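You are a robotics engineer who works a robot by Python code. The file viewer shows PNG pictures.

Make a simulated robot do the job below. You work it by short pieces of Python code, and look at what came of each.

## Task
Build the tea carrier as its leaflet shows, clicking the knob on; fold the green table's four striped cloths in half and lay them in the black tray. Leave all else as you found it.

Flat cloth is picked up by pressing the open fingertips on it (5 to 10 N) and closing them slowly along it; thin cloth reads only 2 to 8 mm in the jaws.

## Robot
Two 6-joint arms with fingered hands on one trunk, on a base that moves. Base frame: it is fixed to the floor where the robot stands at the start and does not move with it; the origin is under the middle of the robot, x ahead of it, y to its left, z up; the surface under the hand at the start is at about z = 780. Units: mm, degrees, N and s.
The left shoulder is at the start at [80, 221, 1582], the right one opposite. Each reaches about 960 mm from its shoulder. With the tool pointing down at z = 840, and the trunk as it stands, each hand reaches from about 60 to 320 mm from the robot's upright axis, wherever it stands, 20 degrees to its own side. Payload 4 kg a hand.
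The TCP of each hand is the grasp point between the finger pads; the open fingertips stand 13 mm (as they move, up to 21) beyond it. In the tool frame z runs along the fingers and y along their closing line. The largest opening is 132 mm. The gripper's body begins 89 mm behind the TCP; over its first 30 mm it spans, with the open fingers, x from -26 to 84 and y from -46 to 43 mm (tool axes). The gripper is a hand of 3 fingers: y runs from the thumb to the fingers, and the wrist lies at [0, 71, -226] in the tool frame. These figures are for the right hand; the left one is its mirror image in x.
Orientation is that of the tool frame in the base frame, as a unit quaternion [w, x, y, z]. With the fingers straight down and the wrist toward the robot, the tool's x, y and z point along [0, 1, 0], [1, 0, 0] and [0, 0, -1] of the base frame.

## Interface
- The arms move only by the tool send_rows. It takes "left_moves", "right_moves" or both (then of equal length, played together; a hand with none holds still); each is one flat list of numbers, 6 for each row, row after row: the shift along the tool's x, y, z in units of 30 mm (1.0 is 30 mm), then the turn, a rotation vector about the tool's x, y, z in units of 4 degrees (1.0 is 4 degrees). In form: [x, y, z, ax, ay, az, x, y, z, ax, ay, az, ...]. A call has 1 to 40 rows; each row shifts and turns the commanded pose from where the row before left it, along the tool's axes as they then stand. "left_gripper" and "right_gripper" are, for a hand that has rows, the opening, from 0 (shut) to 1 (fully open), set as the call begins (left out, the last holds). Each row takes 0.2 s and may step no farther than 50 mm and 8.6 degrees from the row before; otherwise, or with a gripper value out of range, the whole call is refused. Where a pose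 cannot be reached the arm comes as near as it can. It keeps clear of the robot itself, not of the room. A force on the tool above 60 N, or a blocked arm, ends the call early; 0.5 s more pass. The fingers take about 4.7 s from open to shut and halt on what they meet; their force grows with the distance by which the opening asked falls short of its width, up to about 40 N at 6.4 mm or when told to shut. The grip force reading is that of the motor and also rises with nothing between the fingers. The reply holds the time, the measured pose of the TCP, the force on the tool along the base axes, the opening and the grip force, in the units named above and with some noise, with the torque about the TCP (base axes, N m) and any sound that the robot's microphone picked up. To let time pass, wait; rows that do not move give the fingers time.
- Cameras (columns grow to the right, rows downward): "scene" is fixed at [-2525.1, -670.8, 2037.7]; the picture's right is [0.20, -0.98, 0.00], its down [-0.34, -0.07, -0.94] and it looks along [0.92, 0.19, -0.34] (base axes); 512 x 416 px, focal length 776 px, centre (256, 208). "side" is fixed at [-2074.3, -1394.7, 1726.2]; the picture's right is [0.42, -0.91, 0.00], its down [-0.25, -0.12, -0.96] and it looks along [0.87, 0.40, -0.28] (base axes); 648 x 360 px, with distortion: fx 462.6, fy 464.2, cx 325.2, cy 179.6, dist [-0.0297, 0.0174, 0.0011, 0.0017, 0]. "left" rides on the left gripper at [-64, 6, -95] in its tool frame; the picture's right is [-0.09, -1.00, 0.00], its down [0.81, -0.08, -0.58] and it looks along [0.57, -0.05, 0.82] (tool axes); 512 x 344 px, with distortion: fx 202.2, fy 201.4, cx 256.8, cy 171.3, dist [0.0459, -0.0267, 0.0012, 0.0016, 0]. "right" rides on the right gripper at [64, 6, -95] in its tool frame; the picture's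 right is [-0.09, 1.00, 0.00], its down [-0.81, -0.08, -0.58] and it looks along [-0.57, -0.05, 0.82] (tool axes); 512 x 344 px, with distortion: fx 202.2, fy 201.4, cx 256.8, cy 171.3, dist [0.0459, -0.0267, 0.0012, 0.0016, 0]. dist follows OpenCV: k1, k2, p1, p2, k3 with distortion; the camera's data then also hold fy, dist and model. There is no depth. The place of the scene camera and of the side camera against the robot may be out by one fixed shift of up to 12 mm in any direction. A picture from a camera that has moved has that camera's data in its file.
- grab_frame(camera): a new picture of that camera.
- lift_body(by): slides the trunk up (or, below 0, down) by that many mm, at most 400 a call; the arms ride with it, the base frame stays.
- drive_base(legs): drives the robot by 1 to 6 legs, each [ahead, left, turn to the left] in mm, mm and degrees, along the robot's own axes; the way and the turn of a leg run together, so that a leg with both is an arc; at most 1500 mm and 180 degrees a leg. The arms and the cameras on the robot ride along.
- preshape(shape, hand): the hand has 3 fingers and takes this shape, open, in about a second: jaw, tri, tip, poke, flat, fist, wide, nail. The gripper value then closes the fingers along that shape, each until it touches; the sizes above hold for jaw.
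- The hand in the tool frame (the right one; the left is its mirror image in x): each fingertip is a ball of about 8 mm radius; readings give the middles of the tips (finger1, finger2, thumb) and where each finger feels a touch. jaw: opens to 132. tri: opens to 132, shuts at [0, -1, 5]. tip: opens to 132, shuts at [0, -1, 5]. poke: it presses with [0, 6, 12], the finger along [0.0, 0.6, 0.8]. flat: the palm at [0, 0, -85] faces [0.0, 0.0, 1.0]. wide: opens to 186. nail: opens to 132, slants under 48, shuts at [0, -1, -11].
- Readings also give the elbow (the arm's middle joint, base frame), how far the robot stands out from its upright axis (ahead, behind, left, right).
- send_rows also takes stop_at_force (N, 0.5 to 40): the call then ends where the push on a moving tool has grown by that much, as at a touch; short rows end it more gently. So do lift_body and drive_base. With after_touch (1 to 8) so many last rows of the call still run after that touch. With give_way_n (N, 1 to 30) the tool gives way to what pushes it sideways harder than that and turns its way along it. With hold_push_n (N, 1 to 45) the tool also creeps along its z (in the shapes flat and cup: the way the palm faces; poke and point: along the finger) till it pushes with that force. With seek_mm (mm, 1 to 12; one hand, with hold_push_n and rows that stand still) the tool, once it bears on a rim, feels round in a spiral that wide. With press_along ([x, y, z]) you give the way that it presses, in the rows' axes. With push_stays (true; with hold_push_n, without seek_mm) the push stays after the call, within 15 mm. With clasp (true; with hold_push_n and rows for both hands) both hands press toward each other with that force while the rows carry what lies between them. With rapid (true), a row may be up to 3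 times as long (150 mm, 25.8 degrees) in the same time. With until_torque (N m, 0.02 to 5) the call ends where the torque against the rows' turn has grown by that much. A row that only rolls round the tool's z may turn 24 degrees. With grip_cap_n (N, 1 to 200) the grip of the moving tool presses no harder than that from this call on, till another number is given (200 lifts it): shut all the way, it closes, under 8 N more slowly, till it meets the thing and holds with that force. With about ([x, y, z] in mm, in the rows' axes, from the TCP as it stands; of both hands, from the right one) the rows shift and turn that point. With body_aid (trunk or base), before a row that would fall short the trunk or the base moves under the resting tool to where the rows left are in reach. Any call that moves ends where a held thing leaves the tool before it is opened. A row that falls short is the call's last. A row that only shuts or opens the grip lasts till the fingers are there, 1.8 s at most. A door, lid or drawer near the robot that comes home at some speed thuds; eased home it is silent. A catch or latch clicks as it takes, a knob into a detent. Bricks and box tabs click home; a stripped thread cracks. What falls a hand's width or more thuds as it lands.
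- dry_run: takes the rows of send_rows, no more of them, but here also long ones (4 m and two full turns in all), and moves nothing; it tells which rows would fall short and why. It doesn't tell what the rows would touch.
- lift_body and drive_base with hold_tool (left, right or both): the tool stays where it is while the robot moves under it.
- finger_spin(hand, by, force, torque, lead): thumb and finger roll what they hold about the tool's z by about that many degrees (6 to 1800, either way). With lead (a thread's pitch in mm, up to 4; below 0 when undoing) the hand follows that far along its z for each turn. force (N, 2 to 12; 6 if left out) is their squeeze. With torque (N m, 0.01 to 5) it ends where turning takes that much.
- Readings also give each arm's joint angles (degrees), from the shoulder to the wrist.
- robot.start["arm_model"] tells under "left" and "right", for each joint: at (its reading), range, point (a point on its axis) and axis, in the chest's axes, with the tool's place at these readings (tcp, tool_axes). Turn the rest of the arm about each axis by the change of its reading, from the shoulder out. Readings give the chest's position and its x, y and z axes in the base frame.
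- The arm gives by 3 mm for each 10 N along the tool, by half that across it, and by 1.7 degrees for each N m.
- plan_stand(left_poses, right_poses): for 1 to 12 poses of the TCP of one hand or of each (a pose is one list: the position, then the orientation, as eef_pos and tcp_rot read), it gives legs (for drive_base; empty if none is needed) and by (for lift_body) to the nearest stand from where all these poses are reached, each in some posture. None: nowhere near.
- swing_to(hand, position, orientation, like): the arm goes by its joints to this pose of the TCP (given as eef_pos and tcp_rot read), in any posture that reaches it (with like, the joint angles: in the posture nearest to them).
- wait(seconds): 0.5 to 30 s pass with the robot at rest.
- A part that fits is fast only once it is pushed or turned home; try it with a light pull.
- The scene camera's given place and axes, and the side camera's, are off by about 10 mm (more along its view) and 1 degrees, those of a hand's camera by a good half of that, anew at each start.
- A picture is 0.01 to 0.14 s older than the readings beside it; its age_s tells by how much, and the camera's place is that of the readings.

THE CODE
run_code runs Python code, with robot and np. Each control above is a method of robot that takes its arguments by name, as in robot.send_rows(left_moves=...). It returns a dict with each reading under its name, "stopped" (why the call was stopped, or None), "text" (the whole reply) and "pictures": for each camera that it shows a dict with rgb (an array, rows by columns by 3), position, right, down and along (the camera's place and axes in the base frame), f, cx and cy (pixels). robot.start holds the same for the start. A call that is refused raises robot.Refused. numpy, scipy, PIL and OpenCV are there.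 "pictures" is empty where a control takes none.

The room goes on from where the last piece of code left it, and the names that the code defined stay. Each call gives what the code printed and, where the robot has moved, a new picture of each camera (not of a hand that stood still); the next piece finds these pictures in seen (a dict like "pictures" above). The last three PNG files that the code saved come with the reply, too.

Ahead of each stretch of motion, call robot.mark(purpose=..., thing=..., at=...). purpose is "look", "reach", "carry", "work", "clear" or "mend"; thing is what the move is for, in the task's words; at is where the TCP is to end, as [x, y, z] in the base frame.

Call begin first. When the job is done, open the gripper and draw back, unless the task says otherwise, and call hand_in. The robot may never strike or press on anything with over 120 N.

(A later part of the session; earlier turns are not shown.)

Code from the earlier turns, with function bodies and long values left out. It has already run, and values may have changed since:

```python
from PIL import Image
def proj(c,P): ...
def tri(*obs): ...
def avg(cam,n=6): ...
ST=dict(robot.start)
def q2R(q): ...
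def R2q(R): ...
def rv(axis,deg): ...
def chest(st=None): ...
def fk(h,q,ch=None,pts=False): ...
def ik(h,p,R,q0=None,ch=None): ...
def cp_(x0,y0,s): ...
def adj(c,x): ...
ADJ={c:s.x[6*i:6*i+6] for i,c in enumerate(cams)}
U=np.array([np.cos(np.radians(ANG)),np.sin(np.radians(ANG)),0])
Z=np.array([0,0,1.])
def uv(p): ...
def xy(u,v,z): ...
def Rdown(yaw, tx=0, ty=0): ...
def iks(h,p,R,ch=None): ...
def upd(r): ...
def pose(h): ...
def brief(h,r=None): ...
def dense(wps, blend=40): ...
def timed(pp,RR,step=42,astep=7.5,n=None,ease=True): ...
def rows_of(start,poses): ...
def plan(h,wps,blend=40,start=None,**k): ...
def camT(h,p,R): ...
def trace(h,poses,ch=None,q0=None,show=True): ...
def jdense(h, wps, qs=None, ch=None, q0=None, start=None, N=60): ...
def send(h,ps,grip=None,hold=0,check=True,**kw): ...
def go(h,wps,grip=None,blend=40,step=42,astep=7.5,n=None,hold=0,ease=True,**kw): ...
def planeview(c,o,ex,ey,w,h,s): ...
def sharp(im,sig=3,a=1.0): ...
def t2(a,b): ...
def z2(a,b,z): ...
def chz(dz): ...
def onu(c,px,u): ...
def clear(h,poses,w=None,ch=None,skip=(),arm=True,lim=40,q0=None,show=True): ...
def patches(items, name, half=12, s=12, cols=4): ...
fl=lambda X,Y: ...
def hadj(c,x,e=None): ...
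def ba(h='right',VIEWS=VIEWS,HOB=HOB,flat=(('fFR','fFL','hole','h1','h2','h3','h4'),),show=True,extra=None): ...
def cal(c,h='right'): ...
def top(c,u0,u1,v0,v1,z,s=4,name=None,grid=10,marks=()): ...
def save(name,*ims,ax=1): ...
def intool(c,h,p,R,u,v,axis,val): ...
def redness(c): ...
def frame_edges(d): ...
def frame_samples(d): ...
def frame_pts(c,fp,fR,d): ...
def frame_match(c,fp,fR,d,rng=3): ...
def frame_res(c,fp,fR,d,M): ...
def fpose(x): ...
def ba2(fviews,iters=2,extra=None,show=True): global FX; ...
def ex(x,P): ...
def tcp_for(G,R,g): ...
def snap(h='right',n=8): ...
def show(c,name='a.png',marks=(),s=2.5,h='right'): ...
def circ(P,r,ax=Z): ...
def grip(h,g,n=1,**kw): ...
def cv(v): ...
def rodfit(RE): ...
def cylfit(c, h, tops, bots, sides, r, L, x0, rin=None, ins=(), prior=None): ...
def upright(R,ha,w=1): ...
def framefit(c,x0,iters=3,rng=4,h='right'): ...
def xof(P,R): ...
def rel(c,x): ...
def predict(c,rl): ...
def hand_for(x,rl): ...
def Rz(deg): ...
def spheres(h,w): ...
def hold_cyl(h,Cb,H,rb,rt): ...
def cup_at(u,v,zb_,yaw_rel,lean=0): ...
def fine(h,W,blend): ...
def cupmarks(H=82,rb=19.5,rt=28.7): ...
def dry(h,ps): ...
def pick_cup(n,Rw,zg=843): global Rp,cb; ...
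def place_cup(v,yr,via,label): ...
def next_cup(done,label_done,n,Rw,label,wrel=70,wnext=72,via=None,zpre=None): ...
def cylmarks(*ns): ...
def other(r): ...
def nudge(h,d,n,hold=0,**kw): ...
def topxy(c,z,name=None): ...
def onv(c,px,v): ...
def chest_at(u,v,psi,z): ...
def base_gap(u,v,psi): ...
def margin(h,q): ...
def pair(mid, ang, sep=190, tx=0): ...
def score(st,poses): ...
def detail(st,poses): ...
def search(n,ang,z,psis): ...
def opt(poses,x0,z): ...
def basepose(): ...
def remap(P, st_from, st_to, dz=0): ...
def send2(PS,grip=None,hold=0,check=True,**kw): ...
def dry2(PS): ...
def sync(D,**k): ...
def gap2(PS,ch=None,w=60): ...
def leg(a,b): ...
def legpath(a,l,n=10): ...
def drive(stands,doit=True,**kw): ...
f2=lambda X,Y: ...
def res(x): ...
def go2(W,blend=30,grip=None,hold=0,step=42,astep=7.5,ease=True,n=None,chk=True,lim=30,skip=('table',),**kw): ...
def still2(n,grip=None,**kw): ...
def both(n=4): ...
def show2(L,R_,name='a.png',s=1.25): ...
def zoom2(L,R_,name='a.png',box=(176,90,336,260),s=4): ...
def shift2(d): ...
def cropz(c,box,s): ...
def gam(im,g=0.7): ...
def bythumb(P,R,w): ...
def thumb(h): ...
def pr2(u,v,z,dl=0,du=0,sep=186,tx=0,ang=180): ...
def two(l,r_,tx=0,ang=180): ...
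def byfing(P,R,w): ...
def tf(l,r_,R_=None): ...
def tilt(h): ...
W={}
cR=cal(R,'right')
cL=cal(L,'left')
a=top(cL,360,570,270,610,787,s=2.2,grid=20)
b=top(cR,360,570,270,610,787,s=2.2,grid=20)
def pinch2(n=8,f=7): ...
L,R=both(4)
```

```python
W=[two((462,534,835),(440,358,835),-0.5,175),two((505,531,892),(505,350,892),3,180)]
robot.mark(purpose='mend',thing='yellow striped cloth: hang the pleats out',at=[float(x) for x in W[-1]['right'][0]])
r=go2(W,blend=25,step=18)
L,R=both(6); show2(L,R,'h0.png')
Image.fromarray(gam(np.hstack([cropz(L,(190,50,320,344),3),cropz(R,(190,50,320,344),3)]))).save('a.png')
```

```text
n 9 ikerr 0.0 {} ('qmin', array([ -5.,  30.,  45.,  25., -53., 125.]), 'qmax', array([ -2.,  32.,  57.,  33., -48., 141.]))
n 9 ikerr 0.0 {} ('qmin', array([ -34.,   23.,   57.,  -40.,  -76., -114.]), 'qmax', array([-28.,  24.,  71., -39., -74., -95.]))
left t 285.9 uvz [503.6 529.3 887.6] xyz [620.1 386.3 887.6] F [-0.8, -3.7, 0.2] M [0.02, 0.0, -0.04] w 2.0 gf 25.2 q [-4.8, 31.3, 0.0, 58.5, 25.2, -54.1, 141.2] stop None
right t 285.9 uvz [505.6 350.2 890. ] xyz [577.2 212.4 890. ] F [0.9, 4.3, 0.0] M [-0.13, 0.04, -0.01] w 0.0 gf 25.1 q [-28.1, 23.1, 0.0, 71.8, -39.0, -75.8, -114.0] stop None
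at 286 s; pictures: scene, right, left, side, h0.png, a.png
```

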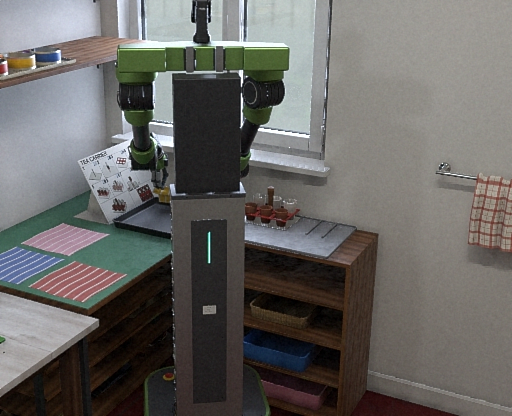

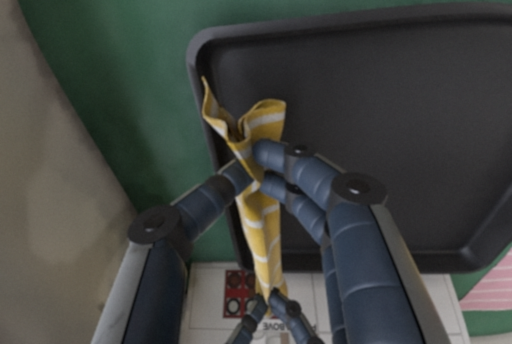

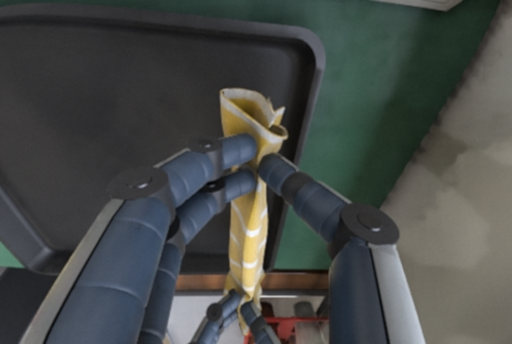

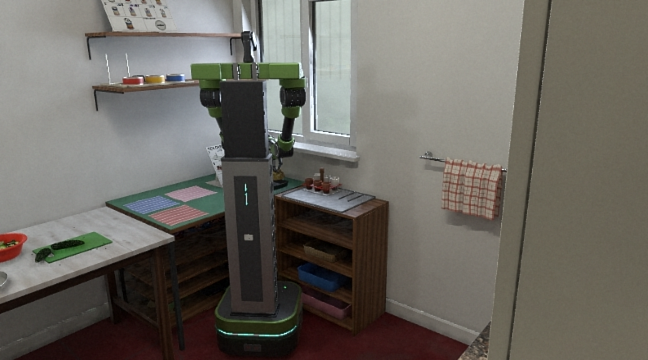

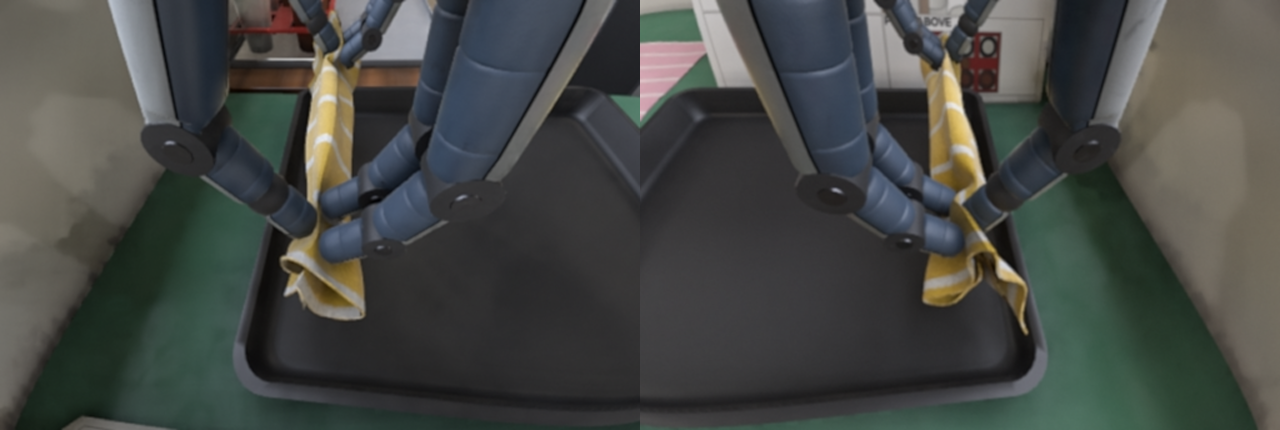

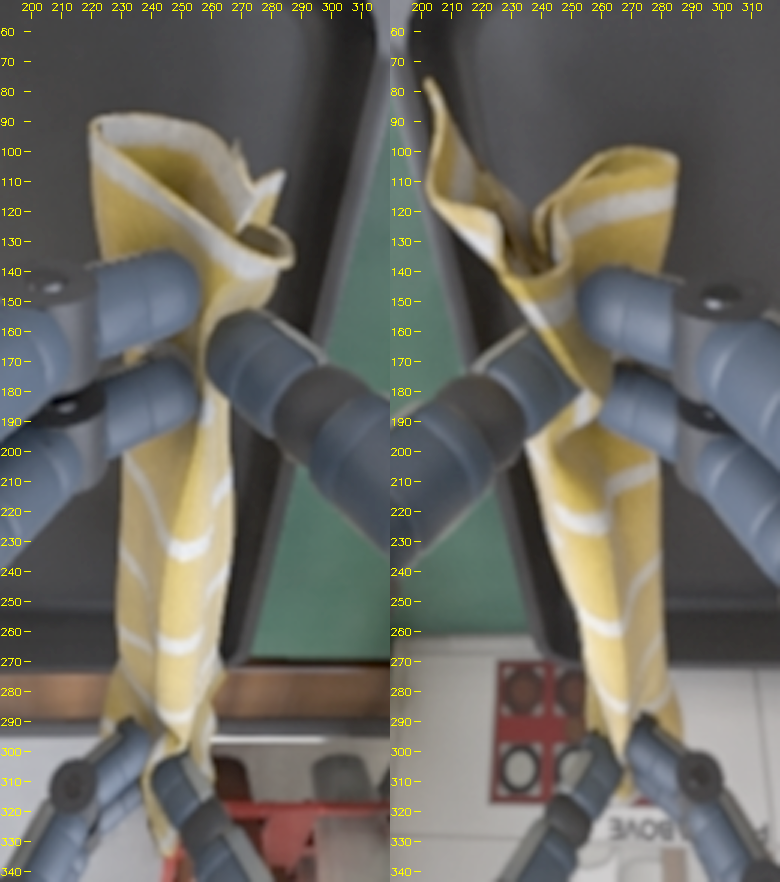

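```python
L,R=both(12); S=avg('scene',16)
Image.fromarray(gam(np.hstack([cropz(L,(205,75,305,175),7),cropz(R,(190,65,290,165),7)]))).save('a.png')
Image.fromarray(gam(cropz(S,(135,170,185,220),14))).save('b.png')
cR=cal(R,'right'); cL=cal(L,'left'); Sc=adj(S,ADJ['scene'])
print(proj(Sc,[pose('left')[0],xy(520,560,800),xy(520,560,850)]))
```

```text
[[160.3 185.4]
 [157.1 201.5]
 [156.8 191.2]]
at 286 s; pictures: a.png, b.png
```

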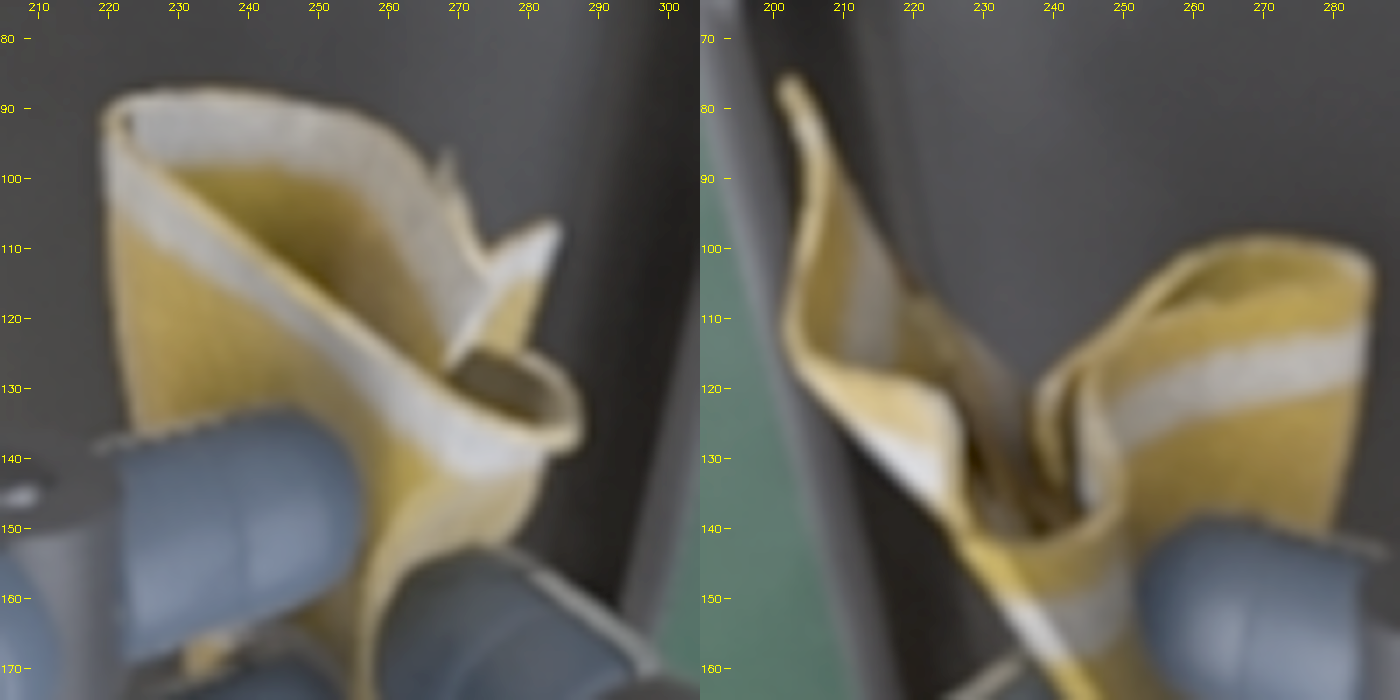

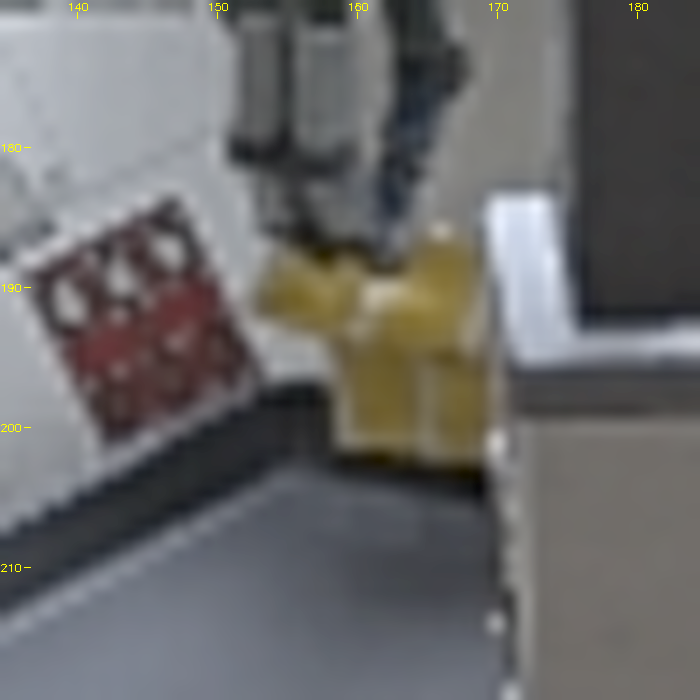

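```python
W=[two((498,528,872),(500,351,862),2),two((472,528,848),(482,351,842),0),two((448,528,826),(464,351,826),0)]
robot.mark(purpose='carry',thing='yellow striped cloth, folded, into the black tray',at=[float(x) for x in W[-1]['right'][0]])
r=go2(W,blend=15,step=14)
L,R=both(4); show2(L,R,'h0.png')
```

```text
n 8 ikerr 0.0 {} ('qmin', array([ -5.,  26.,  56.,  25., -53., 137.]), 'qmax', array([ -3.,  32.,  57.,  26., -51., 141.]))
n 8 ikerr 0.0 {} ('qmin', array([ -31.,   22.,   63.,  -39.,  -75., -113.]), 'qmax', array([ -28.,   24.,   70.,  -38.,  -71., -106.]))
left t 288.2 uvz [449.1 528.9 826. ] xyz [567.2 399.6 826. ] F [0.1, -3.7, -0.1] M [0.09, 0.07, 0.0] w 2.0 gf 25.1 q [-2.4, 25.2, 0.0, 58.5, 26.8, -51.1, 136.3] stop None
right t 288.2 uvz [463.5 351.1 825.3] xyz [536.7 223.9 825.3] F [0.9, 3.7, 0.8] M [-0.08, 0.12, 0.02] w 0.0 gf 24.8 q [-31.1, 22.0, 0.0, 63.3, -38.6, -71.1, -105.4] stop None
at 288 s; pictures: scene, right, left, side, h0.png
```

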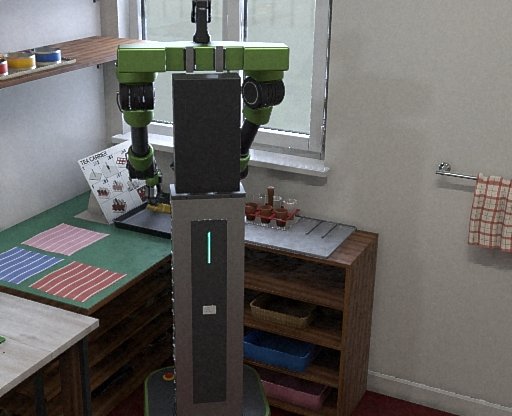

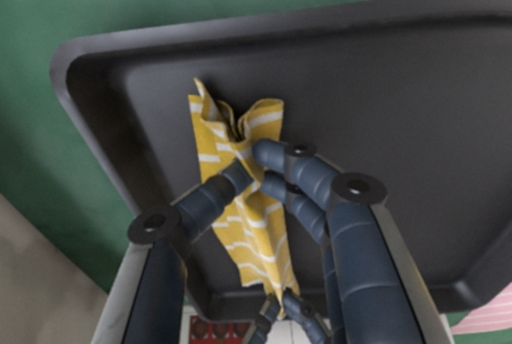

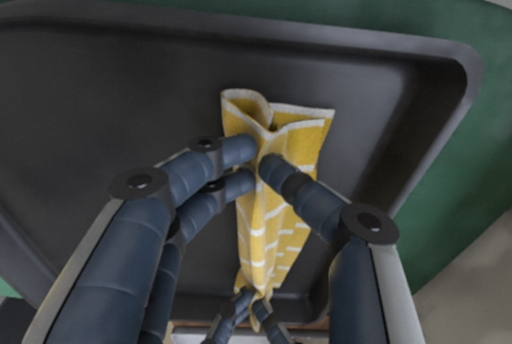

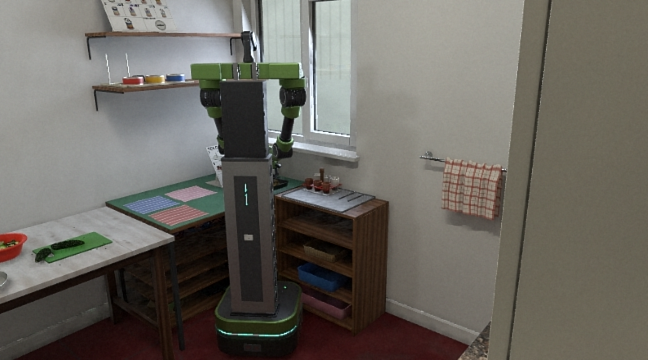

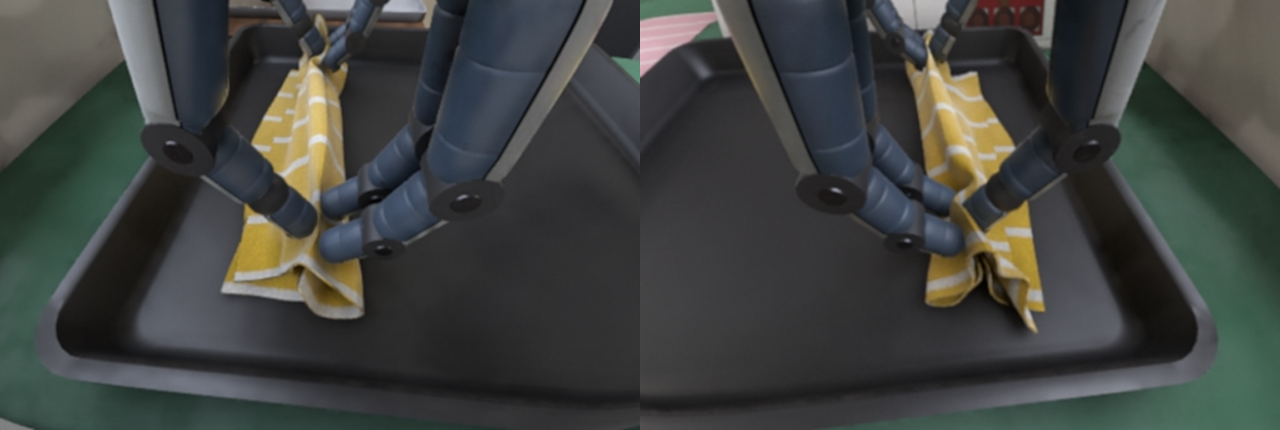

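```python
r=go2([two((450,528,816),(466,352,816),0)],n=3)
robot.mark(purpose='clear',thing='yellow striped cloth in the black tray',at=[float(x) for x in xy(440,350,870)])
r=still2(4,grip=60/132)
r=go2([two((448,529,838),(462,351,838),0),two((430,532,875),(438,348,875),0)],blend=12,step=18)
L,R=both(6); show2(L,R,'h0.png')
cR=cal(R,'right'); cL=cal(L,'left')
a=top(cL,360,570,270,610,787,s=2.2,grid=20); b=top(cR,360,570,270,610,787,s=2.2,grid=20)
save('b.png',a,b)
```

```text
n 3 ikerr 0.0 {} ('qmin', array([ -3.,  26.,  54.,  27., -50., 135.]), 'qmax', array([ -3.,  27.,  56.,  27., -49., 136.]))
n 3 ikerr 0.0 {} ('qmin', array([ -31.,   23.,   60.,  -39.,  -70., -105.]), 'qmax', array([ -31.,   23.,   61.,  -39.,  -69., -104.]))
left t 289.1 uvz [449.1 528.3 815.7] xyz [567.1 399.  815.7] F [0.2, -2.4, 0.2] M [0.0, 0.08, -0.01] w 2.0 gf 25.4 q [-2.6, 25.6, 0.0, 56.0, 26.9, -49.3, 135.5] stop None
right t 289.1 uvz [465.7 351.6 815.9] xyz [538.9 223.8 815.9] F [-0.2, 3.9, 0.8] M [-0.24, -0.02, 0.02] w 0.0 gf 24.8 q [-30.9, 22.6, 0.0, 60.7, -39.0, -69.5, -104.3] stop None
left t 290.7 uvz [449.3 528.6 815.6] xyz [567.3 399.3 815.6] F [0.3, -0.3, 1.0] M [0.06, 0.06, 0.01] w 60.9 gf 0.0 q [-2.6, 25.7, 0.0, 55.9, 26.9, -49.2, 135.5] stop None
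right t 290.7 uvz [465.6 351.1 815.4] xyz [538.7 223.3 815.4] F [-0.5, 0.7, 0.7] M [-0.1, -0.03, 0.0] w 60.2 gf 0.0 q [-30.9, 22.6, 0.0, 60.6, -39.0, -69.5, -104.2] stop None
[]
n 6 ikerr 0.0 {} ('qmin', array([ -3.,  22.,  56.,  24., -61., 136.]), 'qmax', array([ -1.,  26.,  71.,  26., -50., 140.]))
n 6 ikerr 0.0 {} ('qmin', array([ -33.,   19.,   62.,  -39.,  -80., -110.]), 'qmax', array([ -31.,   23.,   76.,  -37.,  -70., -105.]))
left t 292.4 uvz [430.7 532.2 875. ] xyz [550.2 407.4 875. ] F [0.3, 0.1, -0.1] M [-0.01, 0.03, -0.01] w 60.9 gf 0.0 q [-1.2, 21.8, 0.0, 72.1, 23.9, -61.4, 140.6] stop None
right t 292.4 uvz [439.  347.9 874.7] xyz [512.1 226.9 874.7] F [0.5, 0.7, 0.0] M [-0.12, 0.11, -0.03] w 60.2 gf 0.1 q [-33.5, 18.9, 0.0, 76.2, -37.6, -80.4, -109.6] stop None
at 292 s; pictures: scene, right, left, side, h0.png, b.png
```

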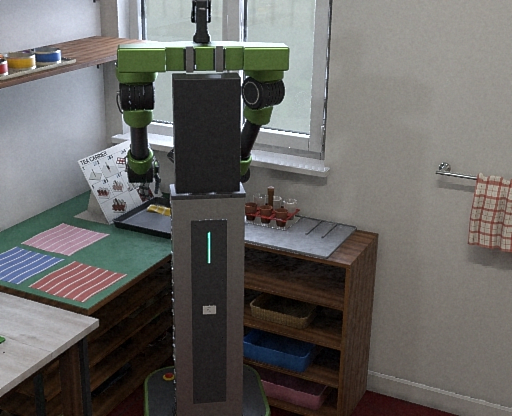

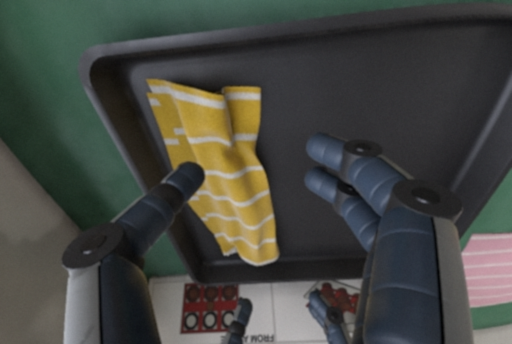

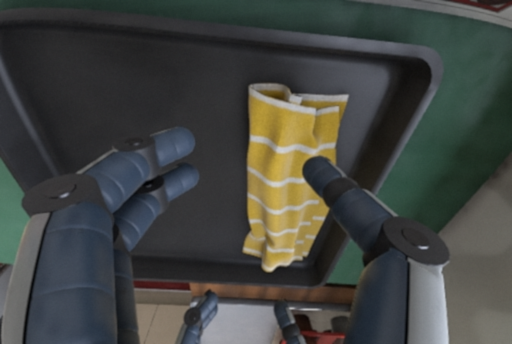

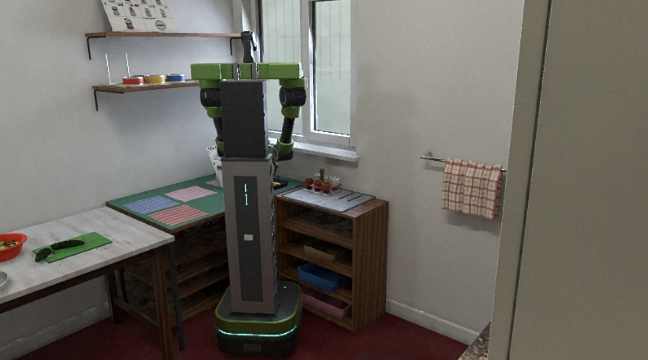

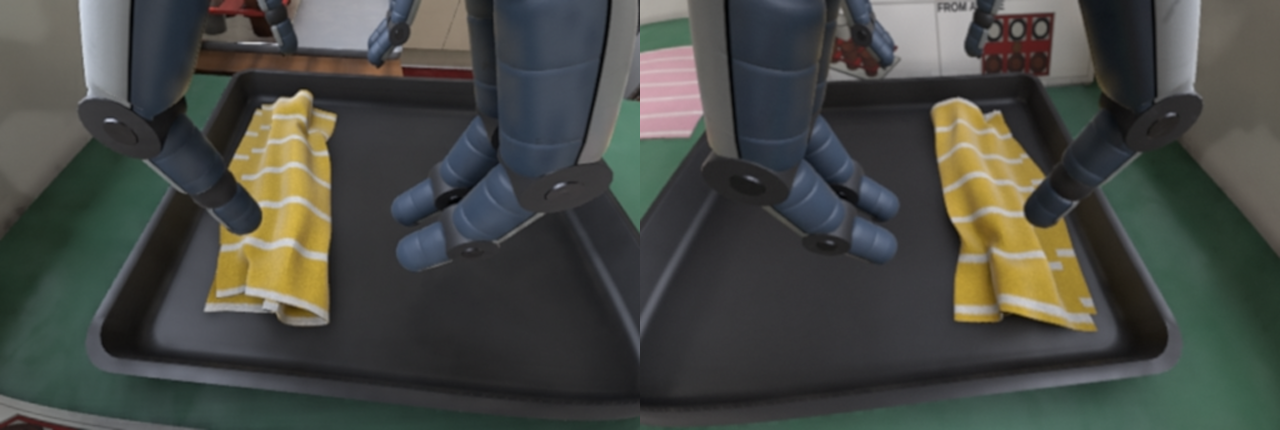

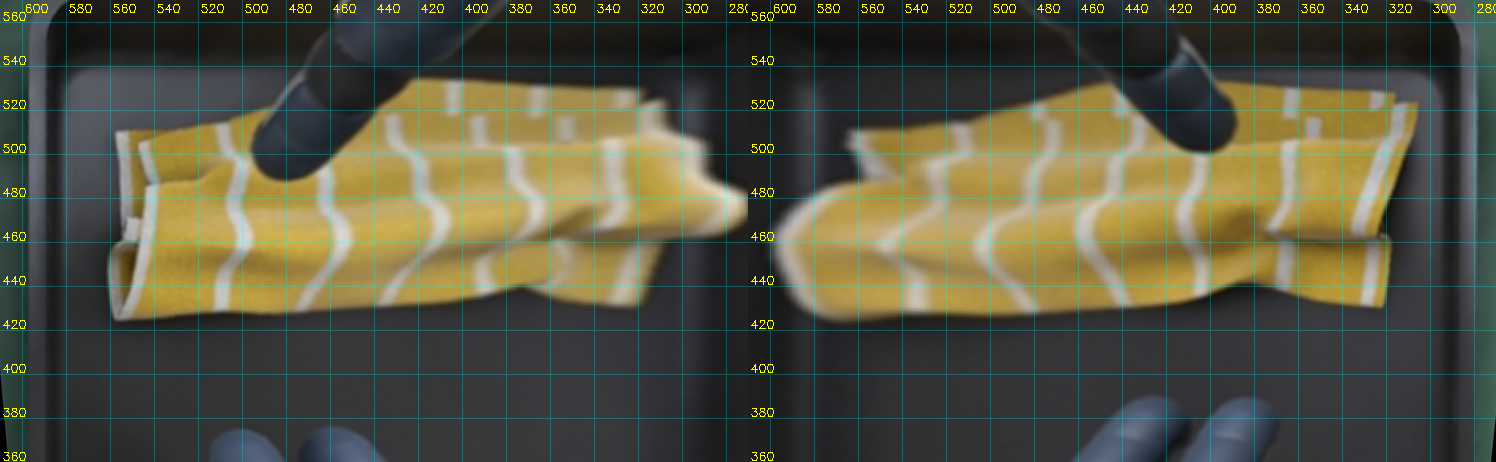

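```python
Rt=Rdown(180,22)
def tf(l,r_,R_=None,w=60): 
    R_=Rt if R_ is None else R_
    return {'left':byfing(xy(*l),R_,w),'right':byfing(xy(*r_),R_,w)}
W=[tf((424,533,828),(428,348,822)),tf((436,533,812),(439,347,806)),tf((438,533,798),(442,347,798))]
robot.mark(purpose='work',thing='yellow striped cloth: draw the fold back to flatten it',at=[float(x) for x in tf((400,533,795),(404,347,795))['right'][0]])
r=go2(W,blend=8,step=14,astep=6)
r=still2(5,hold_push_n=5)
L,R=both(4); show2(L,R,'h1.png')
if min(ST['left_contact_force'][2],ST['right_contact_force'][2])>2.5:
    r=go2([shift2(-40*U)],n=3,ease=False)
    L,R=both(6); show2(L,R,'h0.png')
    cR=cal(R,'right'); cL=cal(L,'left')
    a=top(cL,360,570,270,610,787,s=2.2,grid=20); b=top(cR,360,570,270,610,787,s=2.2,grid=20)
    save('b.png',a,b)
```

```text
n 8 ikerr 0.0 {} ('qmin', array([ -1.,  17.,  57.,  26., -58., 107.]), 'qmax', array([  2.,  21.,  71.,  60., -37., 139.]))
n 8 ikerr 0.0 {'rimF': (30, 'ttip', 7)} ('qmin', array([ -39.,   18.,   58.,  -65.,  -79., -108.]), 'qmax', array([-34.,  20.,  75., -40., -69., -86.]))
left t 294.4 uvz [470.8 532.8 816.9] xyz [589.2 398.  816.9] F [-0.4, -1.0, -0.6] M [0.16, -0.15, 0.1] w 60.5 gf 0.1 q [1.6, 19.4, 0.0, 58.5, 59.8, -37.8, 107.2] stop None
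right t 294.4 uvz [473.8 347.2 817.3] xyz [545.6 217.5 817.3] F [-0.7, 0.9, 1.2] M [-0.11, 0.05, -0.03] w 60.2 gf 0.1 q [-38.2, 19.3, 0.0, 58.7, -64.1, -69.6, -87.0] stop None
left t 295.7 uvz [473.1 533.8 813. ] xyz [591.7 398.3 813. ] F [-0.9, -0.3, 4.2] M [0.12, 0.13, 0.05] w 59.8 gf 0.1 q [1.5, 20.2, 0.0, 56.5, 60.7, -37.0, 105.8] stop None
right t 295.7 uvz [475.4 347.1 814. ] xyz [547.2 217.  814. ] F [-0.6, 0.7, 0.2] M [-0.1, -0.02, -0.04] w 60.2 gf 0.1 q [-38.0, 19.7, 0.0, 57.4, -64.3, -69.1, -86.2] stop None
[]
at 296 s; pictures: scene, right, left, side, h1.png
```

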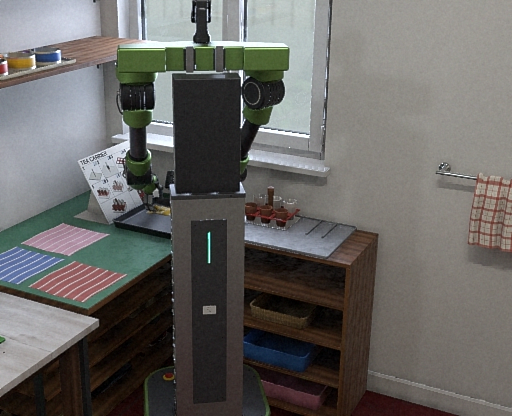

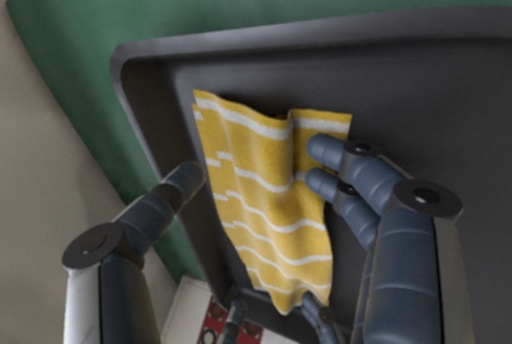

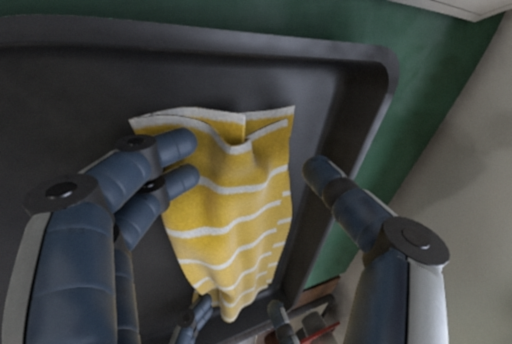

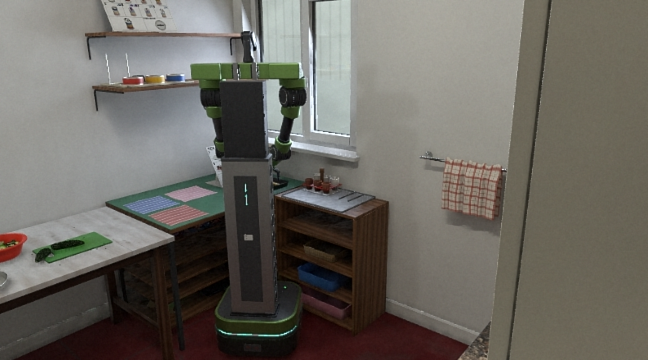

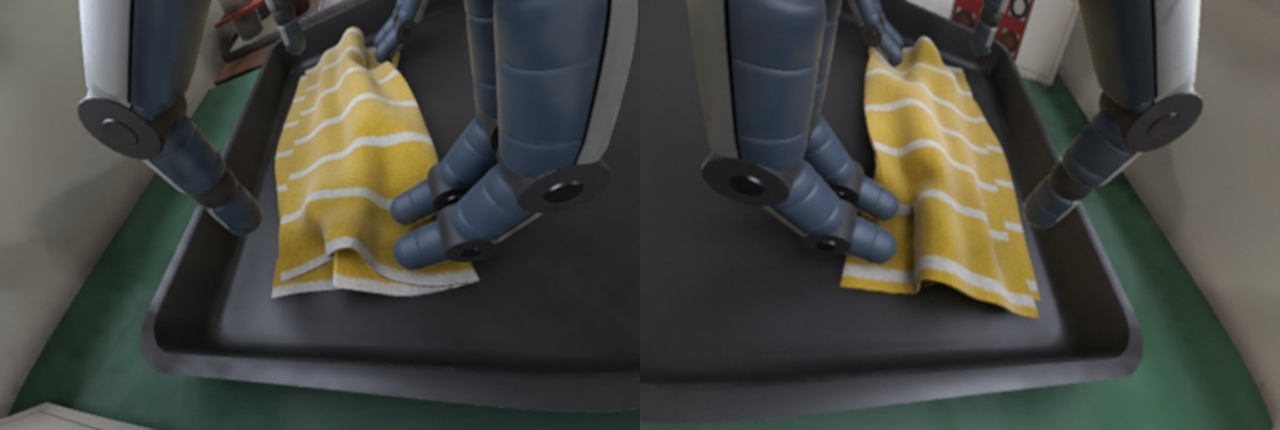

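```python
r=upd(robot.send_rows(right_moves=[0.]*24,hold_push_n=5)); brief('right')
W=shift2(-36*U); W['left']=(W['left'][0]+10*U,W['left'][1])
r=go2([W],n=2,ease=False)
L,R=both(6); show2(L,R,'h0.png')
cR=cal(R,'right'); cL=cal(L,'left')
a=top(cL,360,570,270,610,787,s=2.2,grid=20); b=top(cR,360,570,270,610,787,s=2.2,grid=20)
save('b.png',a,b)
```

```text
right t 297.2 uvz [475.9 347.4 812.8] xyz [547.7 217.2 812.8] F [-1.0, 0.3, 4.6] M [-0.06, 0.15, -0.02] w 59.5 gf 0.0 q [-37.8, 20.0, 0.0, 56.9, -64.2, -68.8, -86.1] stop None
n 2 ikerr 0.0 {} ('qmin', array([  2.,  17.,  58.,  60., -39., 106.]), 'qmax', array([  3.,  19.,  61.,  60., -38., 107.]))
n 2 ikerr 0.0 {} ('qmin', array([-42.,  18.,  58., -64., -72., -86.]), 'qmax', array([-40.,  19.,  59., -64., -70., -85.]))
left t 298.3 uvz [448.2 533.4 813.4] xyz [567.5 404.2 813.4] F [-0.1, -1.4, 3.5] M [0.12, -0.05, 0.08] w 59.8 gf 0.1 q [3.3, 16.3, 0.0, 62.2, 59.6, -39.5, 106.9] stop None
right t 298.3 uvz [440.5 347.2 813.1] xyz [513.4 225.9 813.1] F [0.8, 0.3, 4.6] M [-0.11, 0.25, -0.07] w 59.8 gf 0.1 q [-42.0, 18.1, 0.0, 59.7, -63.8, -72.8, -85.2] stop None
at 298 s; pictures: scene, right, left, side, h0.png, b.png
```

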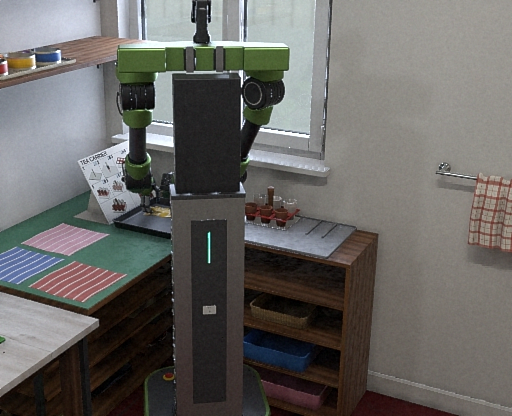

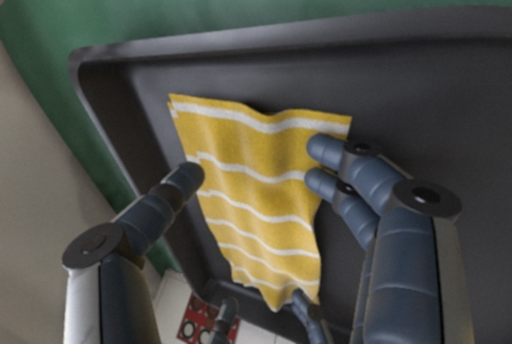

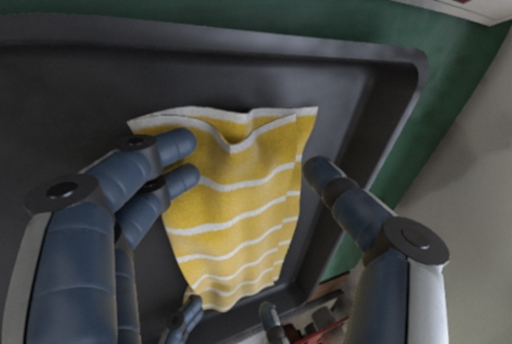

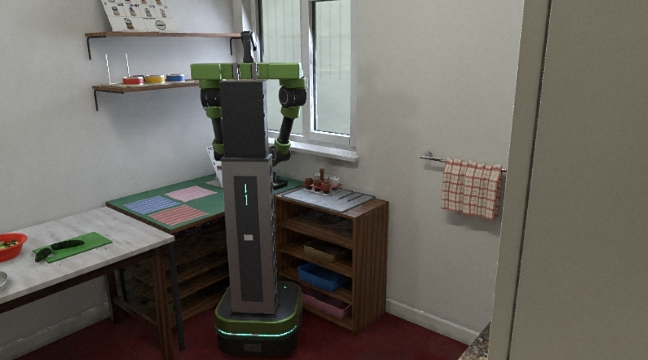

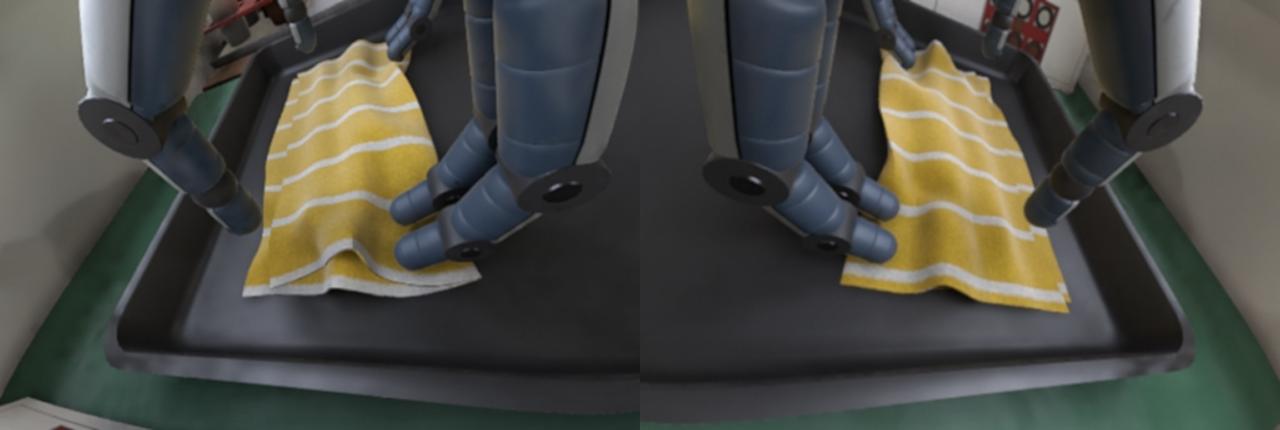

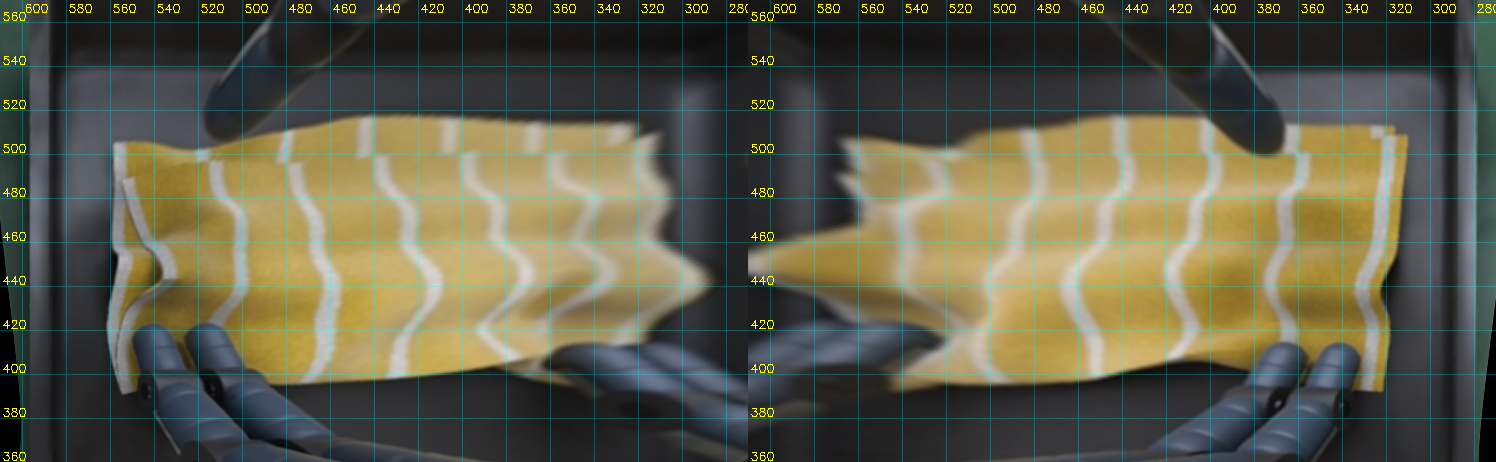

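```python
PK=[pair(xy(23,683,905),178.5,190),pair(xy(23,683,796),178.5,190),pair(xy(23,683,965),178.5,190)]
for x0 in[(-173,95,54),(-130,120,60)]:
    x,s=opt(PK,np.array(x0,float),1452); print(x.round(),round(s,1),round(base_gap(*x)))
    detail((*x,1452),PK)
B0=basepose()
for st in[(-173,95,54),(-160,90,52)]:
    print(st,score((*st,1452),PK),base_gap(*st))
    for mid,ang in[((300,400),165),((330,420),161)]:
        P=pair(xy(*mid,905),ang,190); path=legpath(B0,leg(B0,st))
        for h in P:
            b,e=clear(h,[remap(P[h],B0,s_) for s_ in path],arm=False,lim=60,skip=('table',),show=False); print(mid,h,b,uv(remap(P[h],B0,st)[0]))
```

```text
[-175.   95.   53.] 8.4 35
   right [ 20.5 588.  905. ] [-47.  32.  61. -40. -99. -83.] 0
   right [ 20.5 588.  796. ] [-47.  42.  24. -40. -78. -66.] 0
   right [ 20.5 588.  965. ] [ -47.   32.   70.  -41. -107.  -89.] 0
   left [ 25.5 778.  905. ] [  9.  28.  66.  36. -77. 114.] 0
   left [ 25.5 778.  796. ] [  9.  34.  38.  42. -59.  99.] 0
   left [ 25.5 778.  965. ] [  9.  29.  75.  35. -85. 120.] 0
[-175.   92.   56.] 7.5 36
   right [ 20.5 588.  905. ] [ -44.   30.   63.  -40. -100.  -83.] 0
   right [ 20.5 588.  796. ] [-44.  38.  31. -39. -81. -68.] 0
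   right [ 20.5 588.  965. ] [ -44.   31.   72.  -41. -108.  -90.] 0
   left [ 25.5 778.  905. ] [  6.  31.  62.  36. -75. 113.] 0
   left [ 25.5 778.  796. ] [  6.  39.  28.  44. -56.  95.] 0
   left [ 25.5 778.  965. ] [  6.  31.  71.  35. -83. 119.] 0
(-173, 95, 54) 7.957010330622666 36.584034317005205
(300, 400) left {'leaf': (42, 'cam', 3), 'leaf3': (59, 'ttip', 4)} [-11.5 655.4 905. ]
(300, 400) right {} [  1.4 465.8 905. ]
(330, 420) left {'leaf': (10, 'cam', 3), 'leaf3': (43, 'ttip', 4), 'leaf2': (35, 'ttip', 5)} [ 17.  684.2 905. ]
(330, 420) right {} [ 16.7 494.2 905. ]
(-160, 90, 52) -4.2372406572907 49.84108766455705
(300, 400) left {'leaf': (43, 'cam', 3), 'leaf3': (59, 'ttip', 4)} [ 20.9 644.4 905. ]
(300, 400) right {} [ 27.2 454.5 905. ]
(330, 420) left {'leaf': (5, 'cam', 4), 'leaf3': (45, 'ttip', 5), 'leaf2': (32, 'ttip', 5)} [ 50.5 672.2 905. ]
(330, 420) right {} [ 43.5 482.4 905. ]
at 298 s; pictures: none, as the robot has not moved
```

```python
PK=[pair(xy(23,683,905),178.5,190),pair(xy(23,683,796),178.5,190),pair(xy(23,660,950),176,190,8)]
for z in(1452,1420,1390):
    x,s=opt(PK,np.array((-173,95,54),float),z); print(z,x.round(),round(s,1),round(base_gap(*x)))
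    detail((*x,z),PK)
LB=[pair(xy(380,440,960),180,190),pair(xy(255,440,822),180,190)]
for z in(1452,1420):
    x,s=opt(LB,np.array((-70,0,45),float),z); print(z,x.round(),round(s,1),round(base_gap(*x)),score((-90,30,45,z),LB),score((-110,60,45,z),LB))
```

```text
1452 [-180.   88.   54.] 6.2 35
   right [ 20.5 588.  905. ] [-45.  32.  60. -40. -99. -83.] 0
   right [ 20.5 588.  796. ] [-45.  43.  22. -40. -77. -65.] 0
   right [ 16.4 565.2 950. ] [ -49.   30.   69.  -48. -109.  -85.] 0
   left [ 25.5 778.  905. ] [  7.  31.  62.  36. -76. 113.] 0
   left [ 25.5 778.  796. ] [  7.  39.  29.  44. -56.  96.] 0
   left [ 29.6 754.8 950. ] [  9.  26.  76.  44. -82. 114.] 0
1420 [-196.   65.   54.] 6.3 36
   right [ 20.5 588.  905. ] [-44.  37.  58. -40. -99. -86.] 0
   right [ 20.5 588.  796. ] [-44.  46.  21. -40. -78. -69.] 0
   right [ 16.4 565.2 950. ] [ -47.   34.   67.  -49. -109.  -89.] 0
   left [ 25.5 778.  905. ] [  8.  36.  59.  36. -77. 115.] 0
   left [ 25.5 778.  796. ] [  8.  43.  27.  43. -58.  97.] 0
   left [ 29.6 754.8 950. ] [  9.  31.  73.  43. -83. 116.] 0
1390 [-209.   47.   53.] 6.1 36
   right [ 20.5 588.  905. ] [ -43.   40.   56.  -40. -100.  -89.] 0
   right [ 20.5 588.  796. ] [-43.  49.  22. -40. -80. -72.] 0
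   right [ 16.4 565.2 950. ] [ -46.   38.   65.  -50. -109.  -92.] 0
   left [ 25.5 778.  905. ] [  8.  40.  57.  36. -78. 116.] 0
   left [ 25.5 778.  796. ] [  8.  47.  24.  42. -59.  99.] 0
   left [ 29.6 754.8 950. ] [  9.  35.  71.  43. -84. 118.] 0
1452 [-70.   0.  45.] 22.0 112 23.357496285739515 21.46633641101772
1420 [-137.   -9.   46.] 22.0 132 19.29592882192182 19.78058388089434
at 298 s; pictures: none, as the robot has not moved
```

```python
W=[shift2(25*Z),pair(xy(400,430,885),174,188,6),pair(xy(305,400,905),165,190,0)]
robot.mark(purpose='clear',thing='yellow striped cloth in the black tray',at=[float(x) for x in W[-1]['right'][0]])
r=go2(W,blend=30,step=30)
L,R=both(6); Ly,Ry=L,R
cR=cal(R,'right'); cL=cal(L,'left')
a=top(cL,360,570,270,610,787,s=2.2,grid=20); b=top(cR,360,570,270,610,787,s=2.2,grid=20)
save('b.png',a,b)
PS_=(-172,97,54)
robot.mark(purpose='reach',thing='pink striped cloth',at=[float(x) for x in pair(xy(23,683,905),178.5,190)['right'][0]])
drive([PS_])
r=go2([pair(xy(23,683,900),178.5,190,-0.8)],step=36,grip=76/132)
L,R=both(8); show2(L,R,'h0.png')
cR=cal(R,'right'); cL=cal(L,'left')
a=top(cL,-130,180,530,840,781.5,s=2.4,grid=20); b=top(cR,-130,180,530,840,781.5,s=2.4,grid=20)
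save('a.png',a,b)
```

```text
n 9 ikerr 0.0 {} ('qmin', array([  2.,   8.,  64.,  32., -79., 110.]), 'qmax', array([  4.,  16.,  96.,  57., -40., 130.]))
n 9 ikerr 0.0 {} ('qmin', array([ -51.,   10.,   63.,  -63., -107.,  -99.]), 'qmax', array([-41.,  18.,  93., -41., -74., -88.]))
left t 300.7 uvz [328.2 491.  902.7] xyz [440.7 393.2 902.7] F [0.2, 0.3, 0.5] M [-0.02, 0.05, -0.01] w 60.9 gf 0.0 q [4.0, 6.9, 0.0, 97.0, 32.1, -79.4, 126.9] stop None
right t 300.7 uvz [280.  308.  902.7] xyz [348.2 228.1 902.7] F [1.2, 0.7, 0.1] M [-0.1, 0.21, -0.02] w 60.5 gf 0.0 q [-51.6, 10.3, 0.0, 92.5, -41.7, -107.3, -89.4] stop None
legs [[-57.6, 173.9, 18.9]] base gap 36
n 10 ikerr 0 {'leaf': (40, 'cam', 3)} 
n 10 ikerr 0 {} 
base [-150.9   89.5   52. ] ['stops so far: 1', "stopped in leg 1: the robot was blocked (the scanner: something stands in the base's way); the commanded pose is now the measured one"]
left t 306.9 uvz [ 33.8 643.9 902.8] xyz [193.9 614.9 902.8] F [-0.4, -0.1, 0.1] M [0.02, -0.05, 0.01] w 60.9 gf 0.0 q [4.0, 6.9, 0.0, 97.0, 32.1, -79.3, 127.0] stop stopped in leg 1: the robot was blocked (the scanner: something stands in the base's way); the commanded pose is now the measured one
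right t 306.9 uvz [ 40.3 454.8 902.6] xyz [152.9 430.2 902.6] F [-0.3, 0.6, -0.3] M [-0.11, -0.03, -0.03] w 60.5 gf 0.0 q [-51.4, 10.3, 0.0, 92.6, -41.3, -107.2, -89.4] stop stopped in leg 1: the robot was blocked (the scanner: something stands in the base's way); the commanded pose is now the measured one
n 6 ikerr 0.0 {} ('qmin', array([  5.,   9.,  69.,  33., -80., 112.]), 'qmax', array([ 12.,  26.,  94.,  36., -79., 126.]))
n 6 ikerr 0.0 {} ('qmin', array([ -51.,   13.,   56.,  -41., -106.,  -89.]), 'qmax', array([-50.,  34.,  89., -38., -98., -80.]))
Traceback (most recent call last):
  File "code155", line 11, in <module>
    r=go2([pair(xy(23,683,900),178.5,190,-0.8)],step=36,grip=76/132)
  File "code92", line 8, in go2
    return send2(PS,grip,hold,**kw)
  File "code87", line 11, in send2
    t=robot.dry_run(**a)['text']; assert 'short' not in t,t
                                         ^^^^^^^^^^^^^^^^
AssertionError: right hand would fall short: row 6 (row 6: the arm would meet the other arm; short by 4.0 mm and 0.0 degrees; no clear posture reaches the last pose from here; it does with the base 71.0 mm ahead and 71.0 to the left; it does with the tool turned by [13.0, 7.0, 0.0] degrees about the base axes; with body_aid the robot looks for a place from which the rows are in reach)
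left fingertips at the last pose, as now bent (base frame): [[186.0, 769.0, 896.0], [179.0, 746.0, 895.0], [257.0, 736.0, 896.0]]
right fingertips at the last pose, as now bent (base frame): [[127.0, 563.0, 895.0], [133.0, 586.0, 896.0], [205.0, 553.0, 896.0]]
at 307 s; pictures: scene, right, left, side, b.png
```

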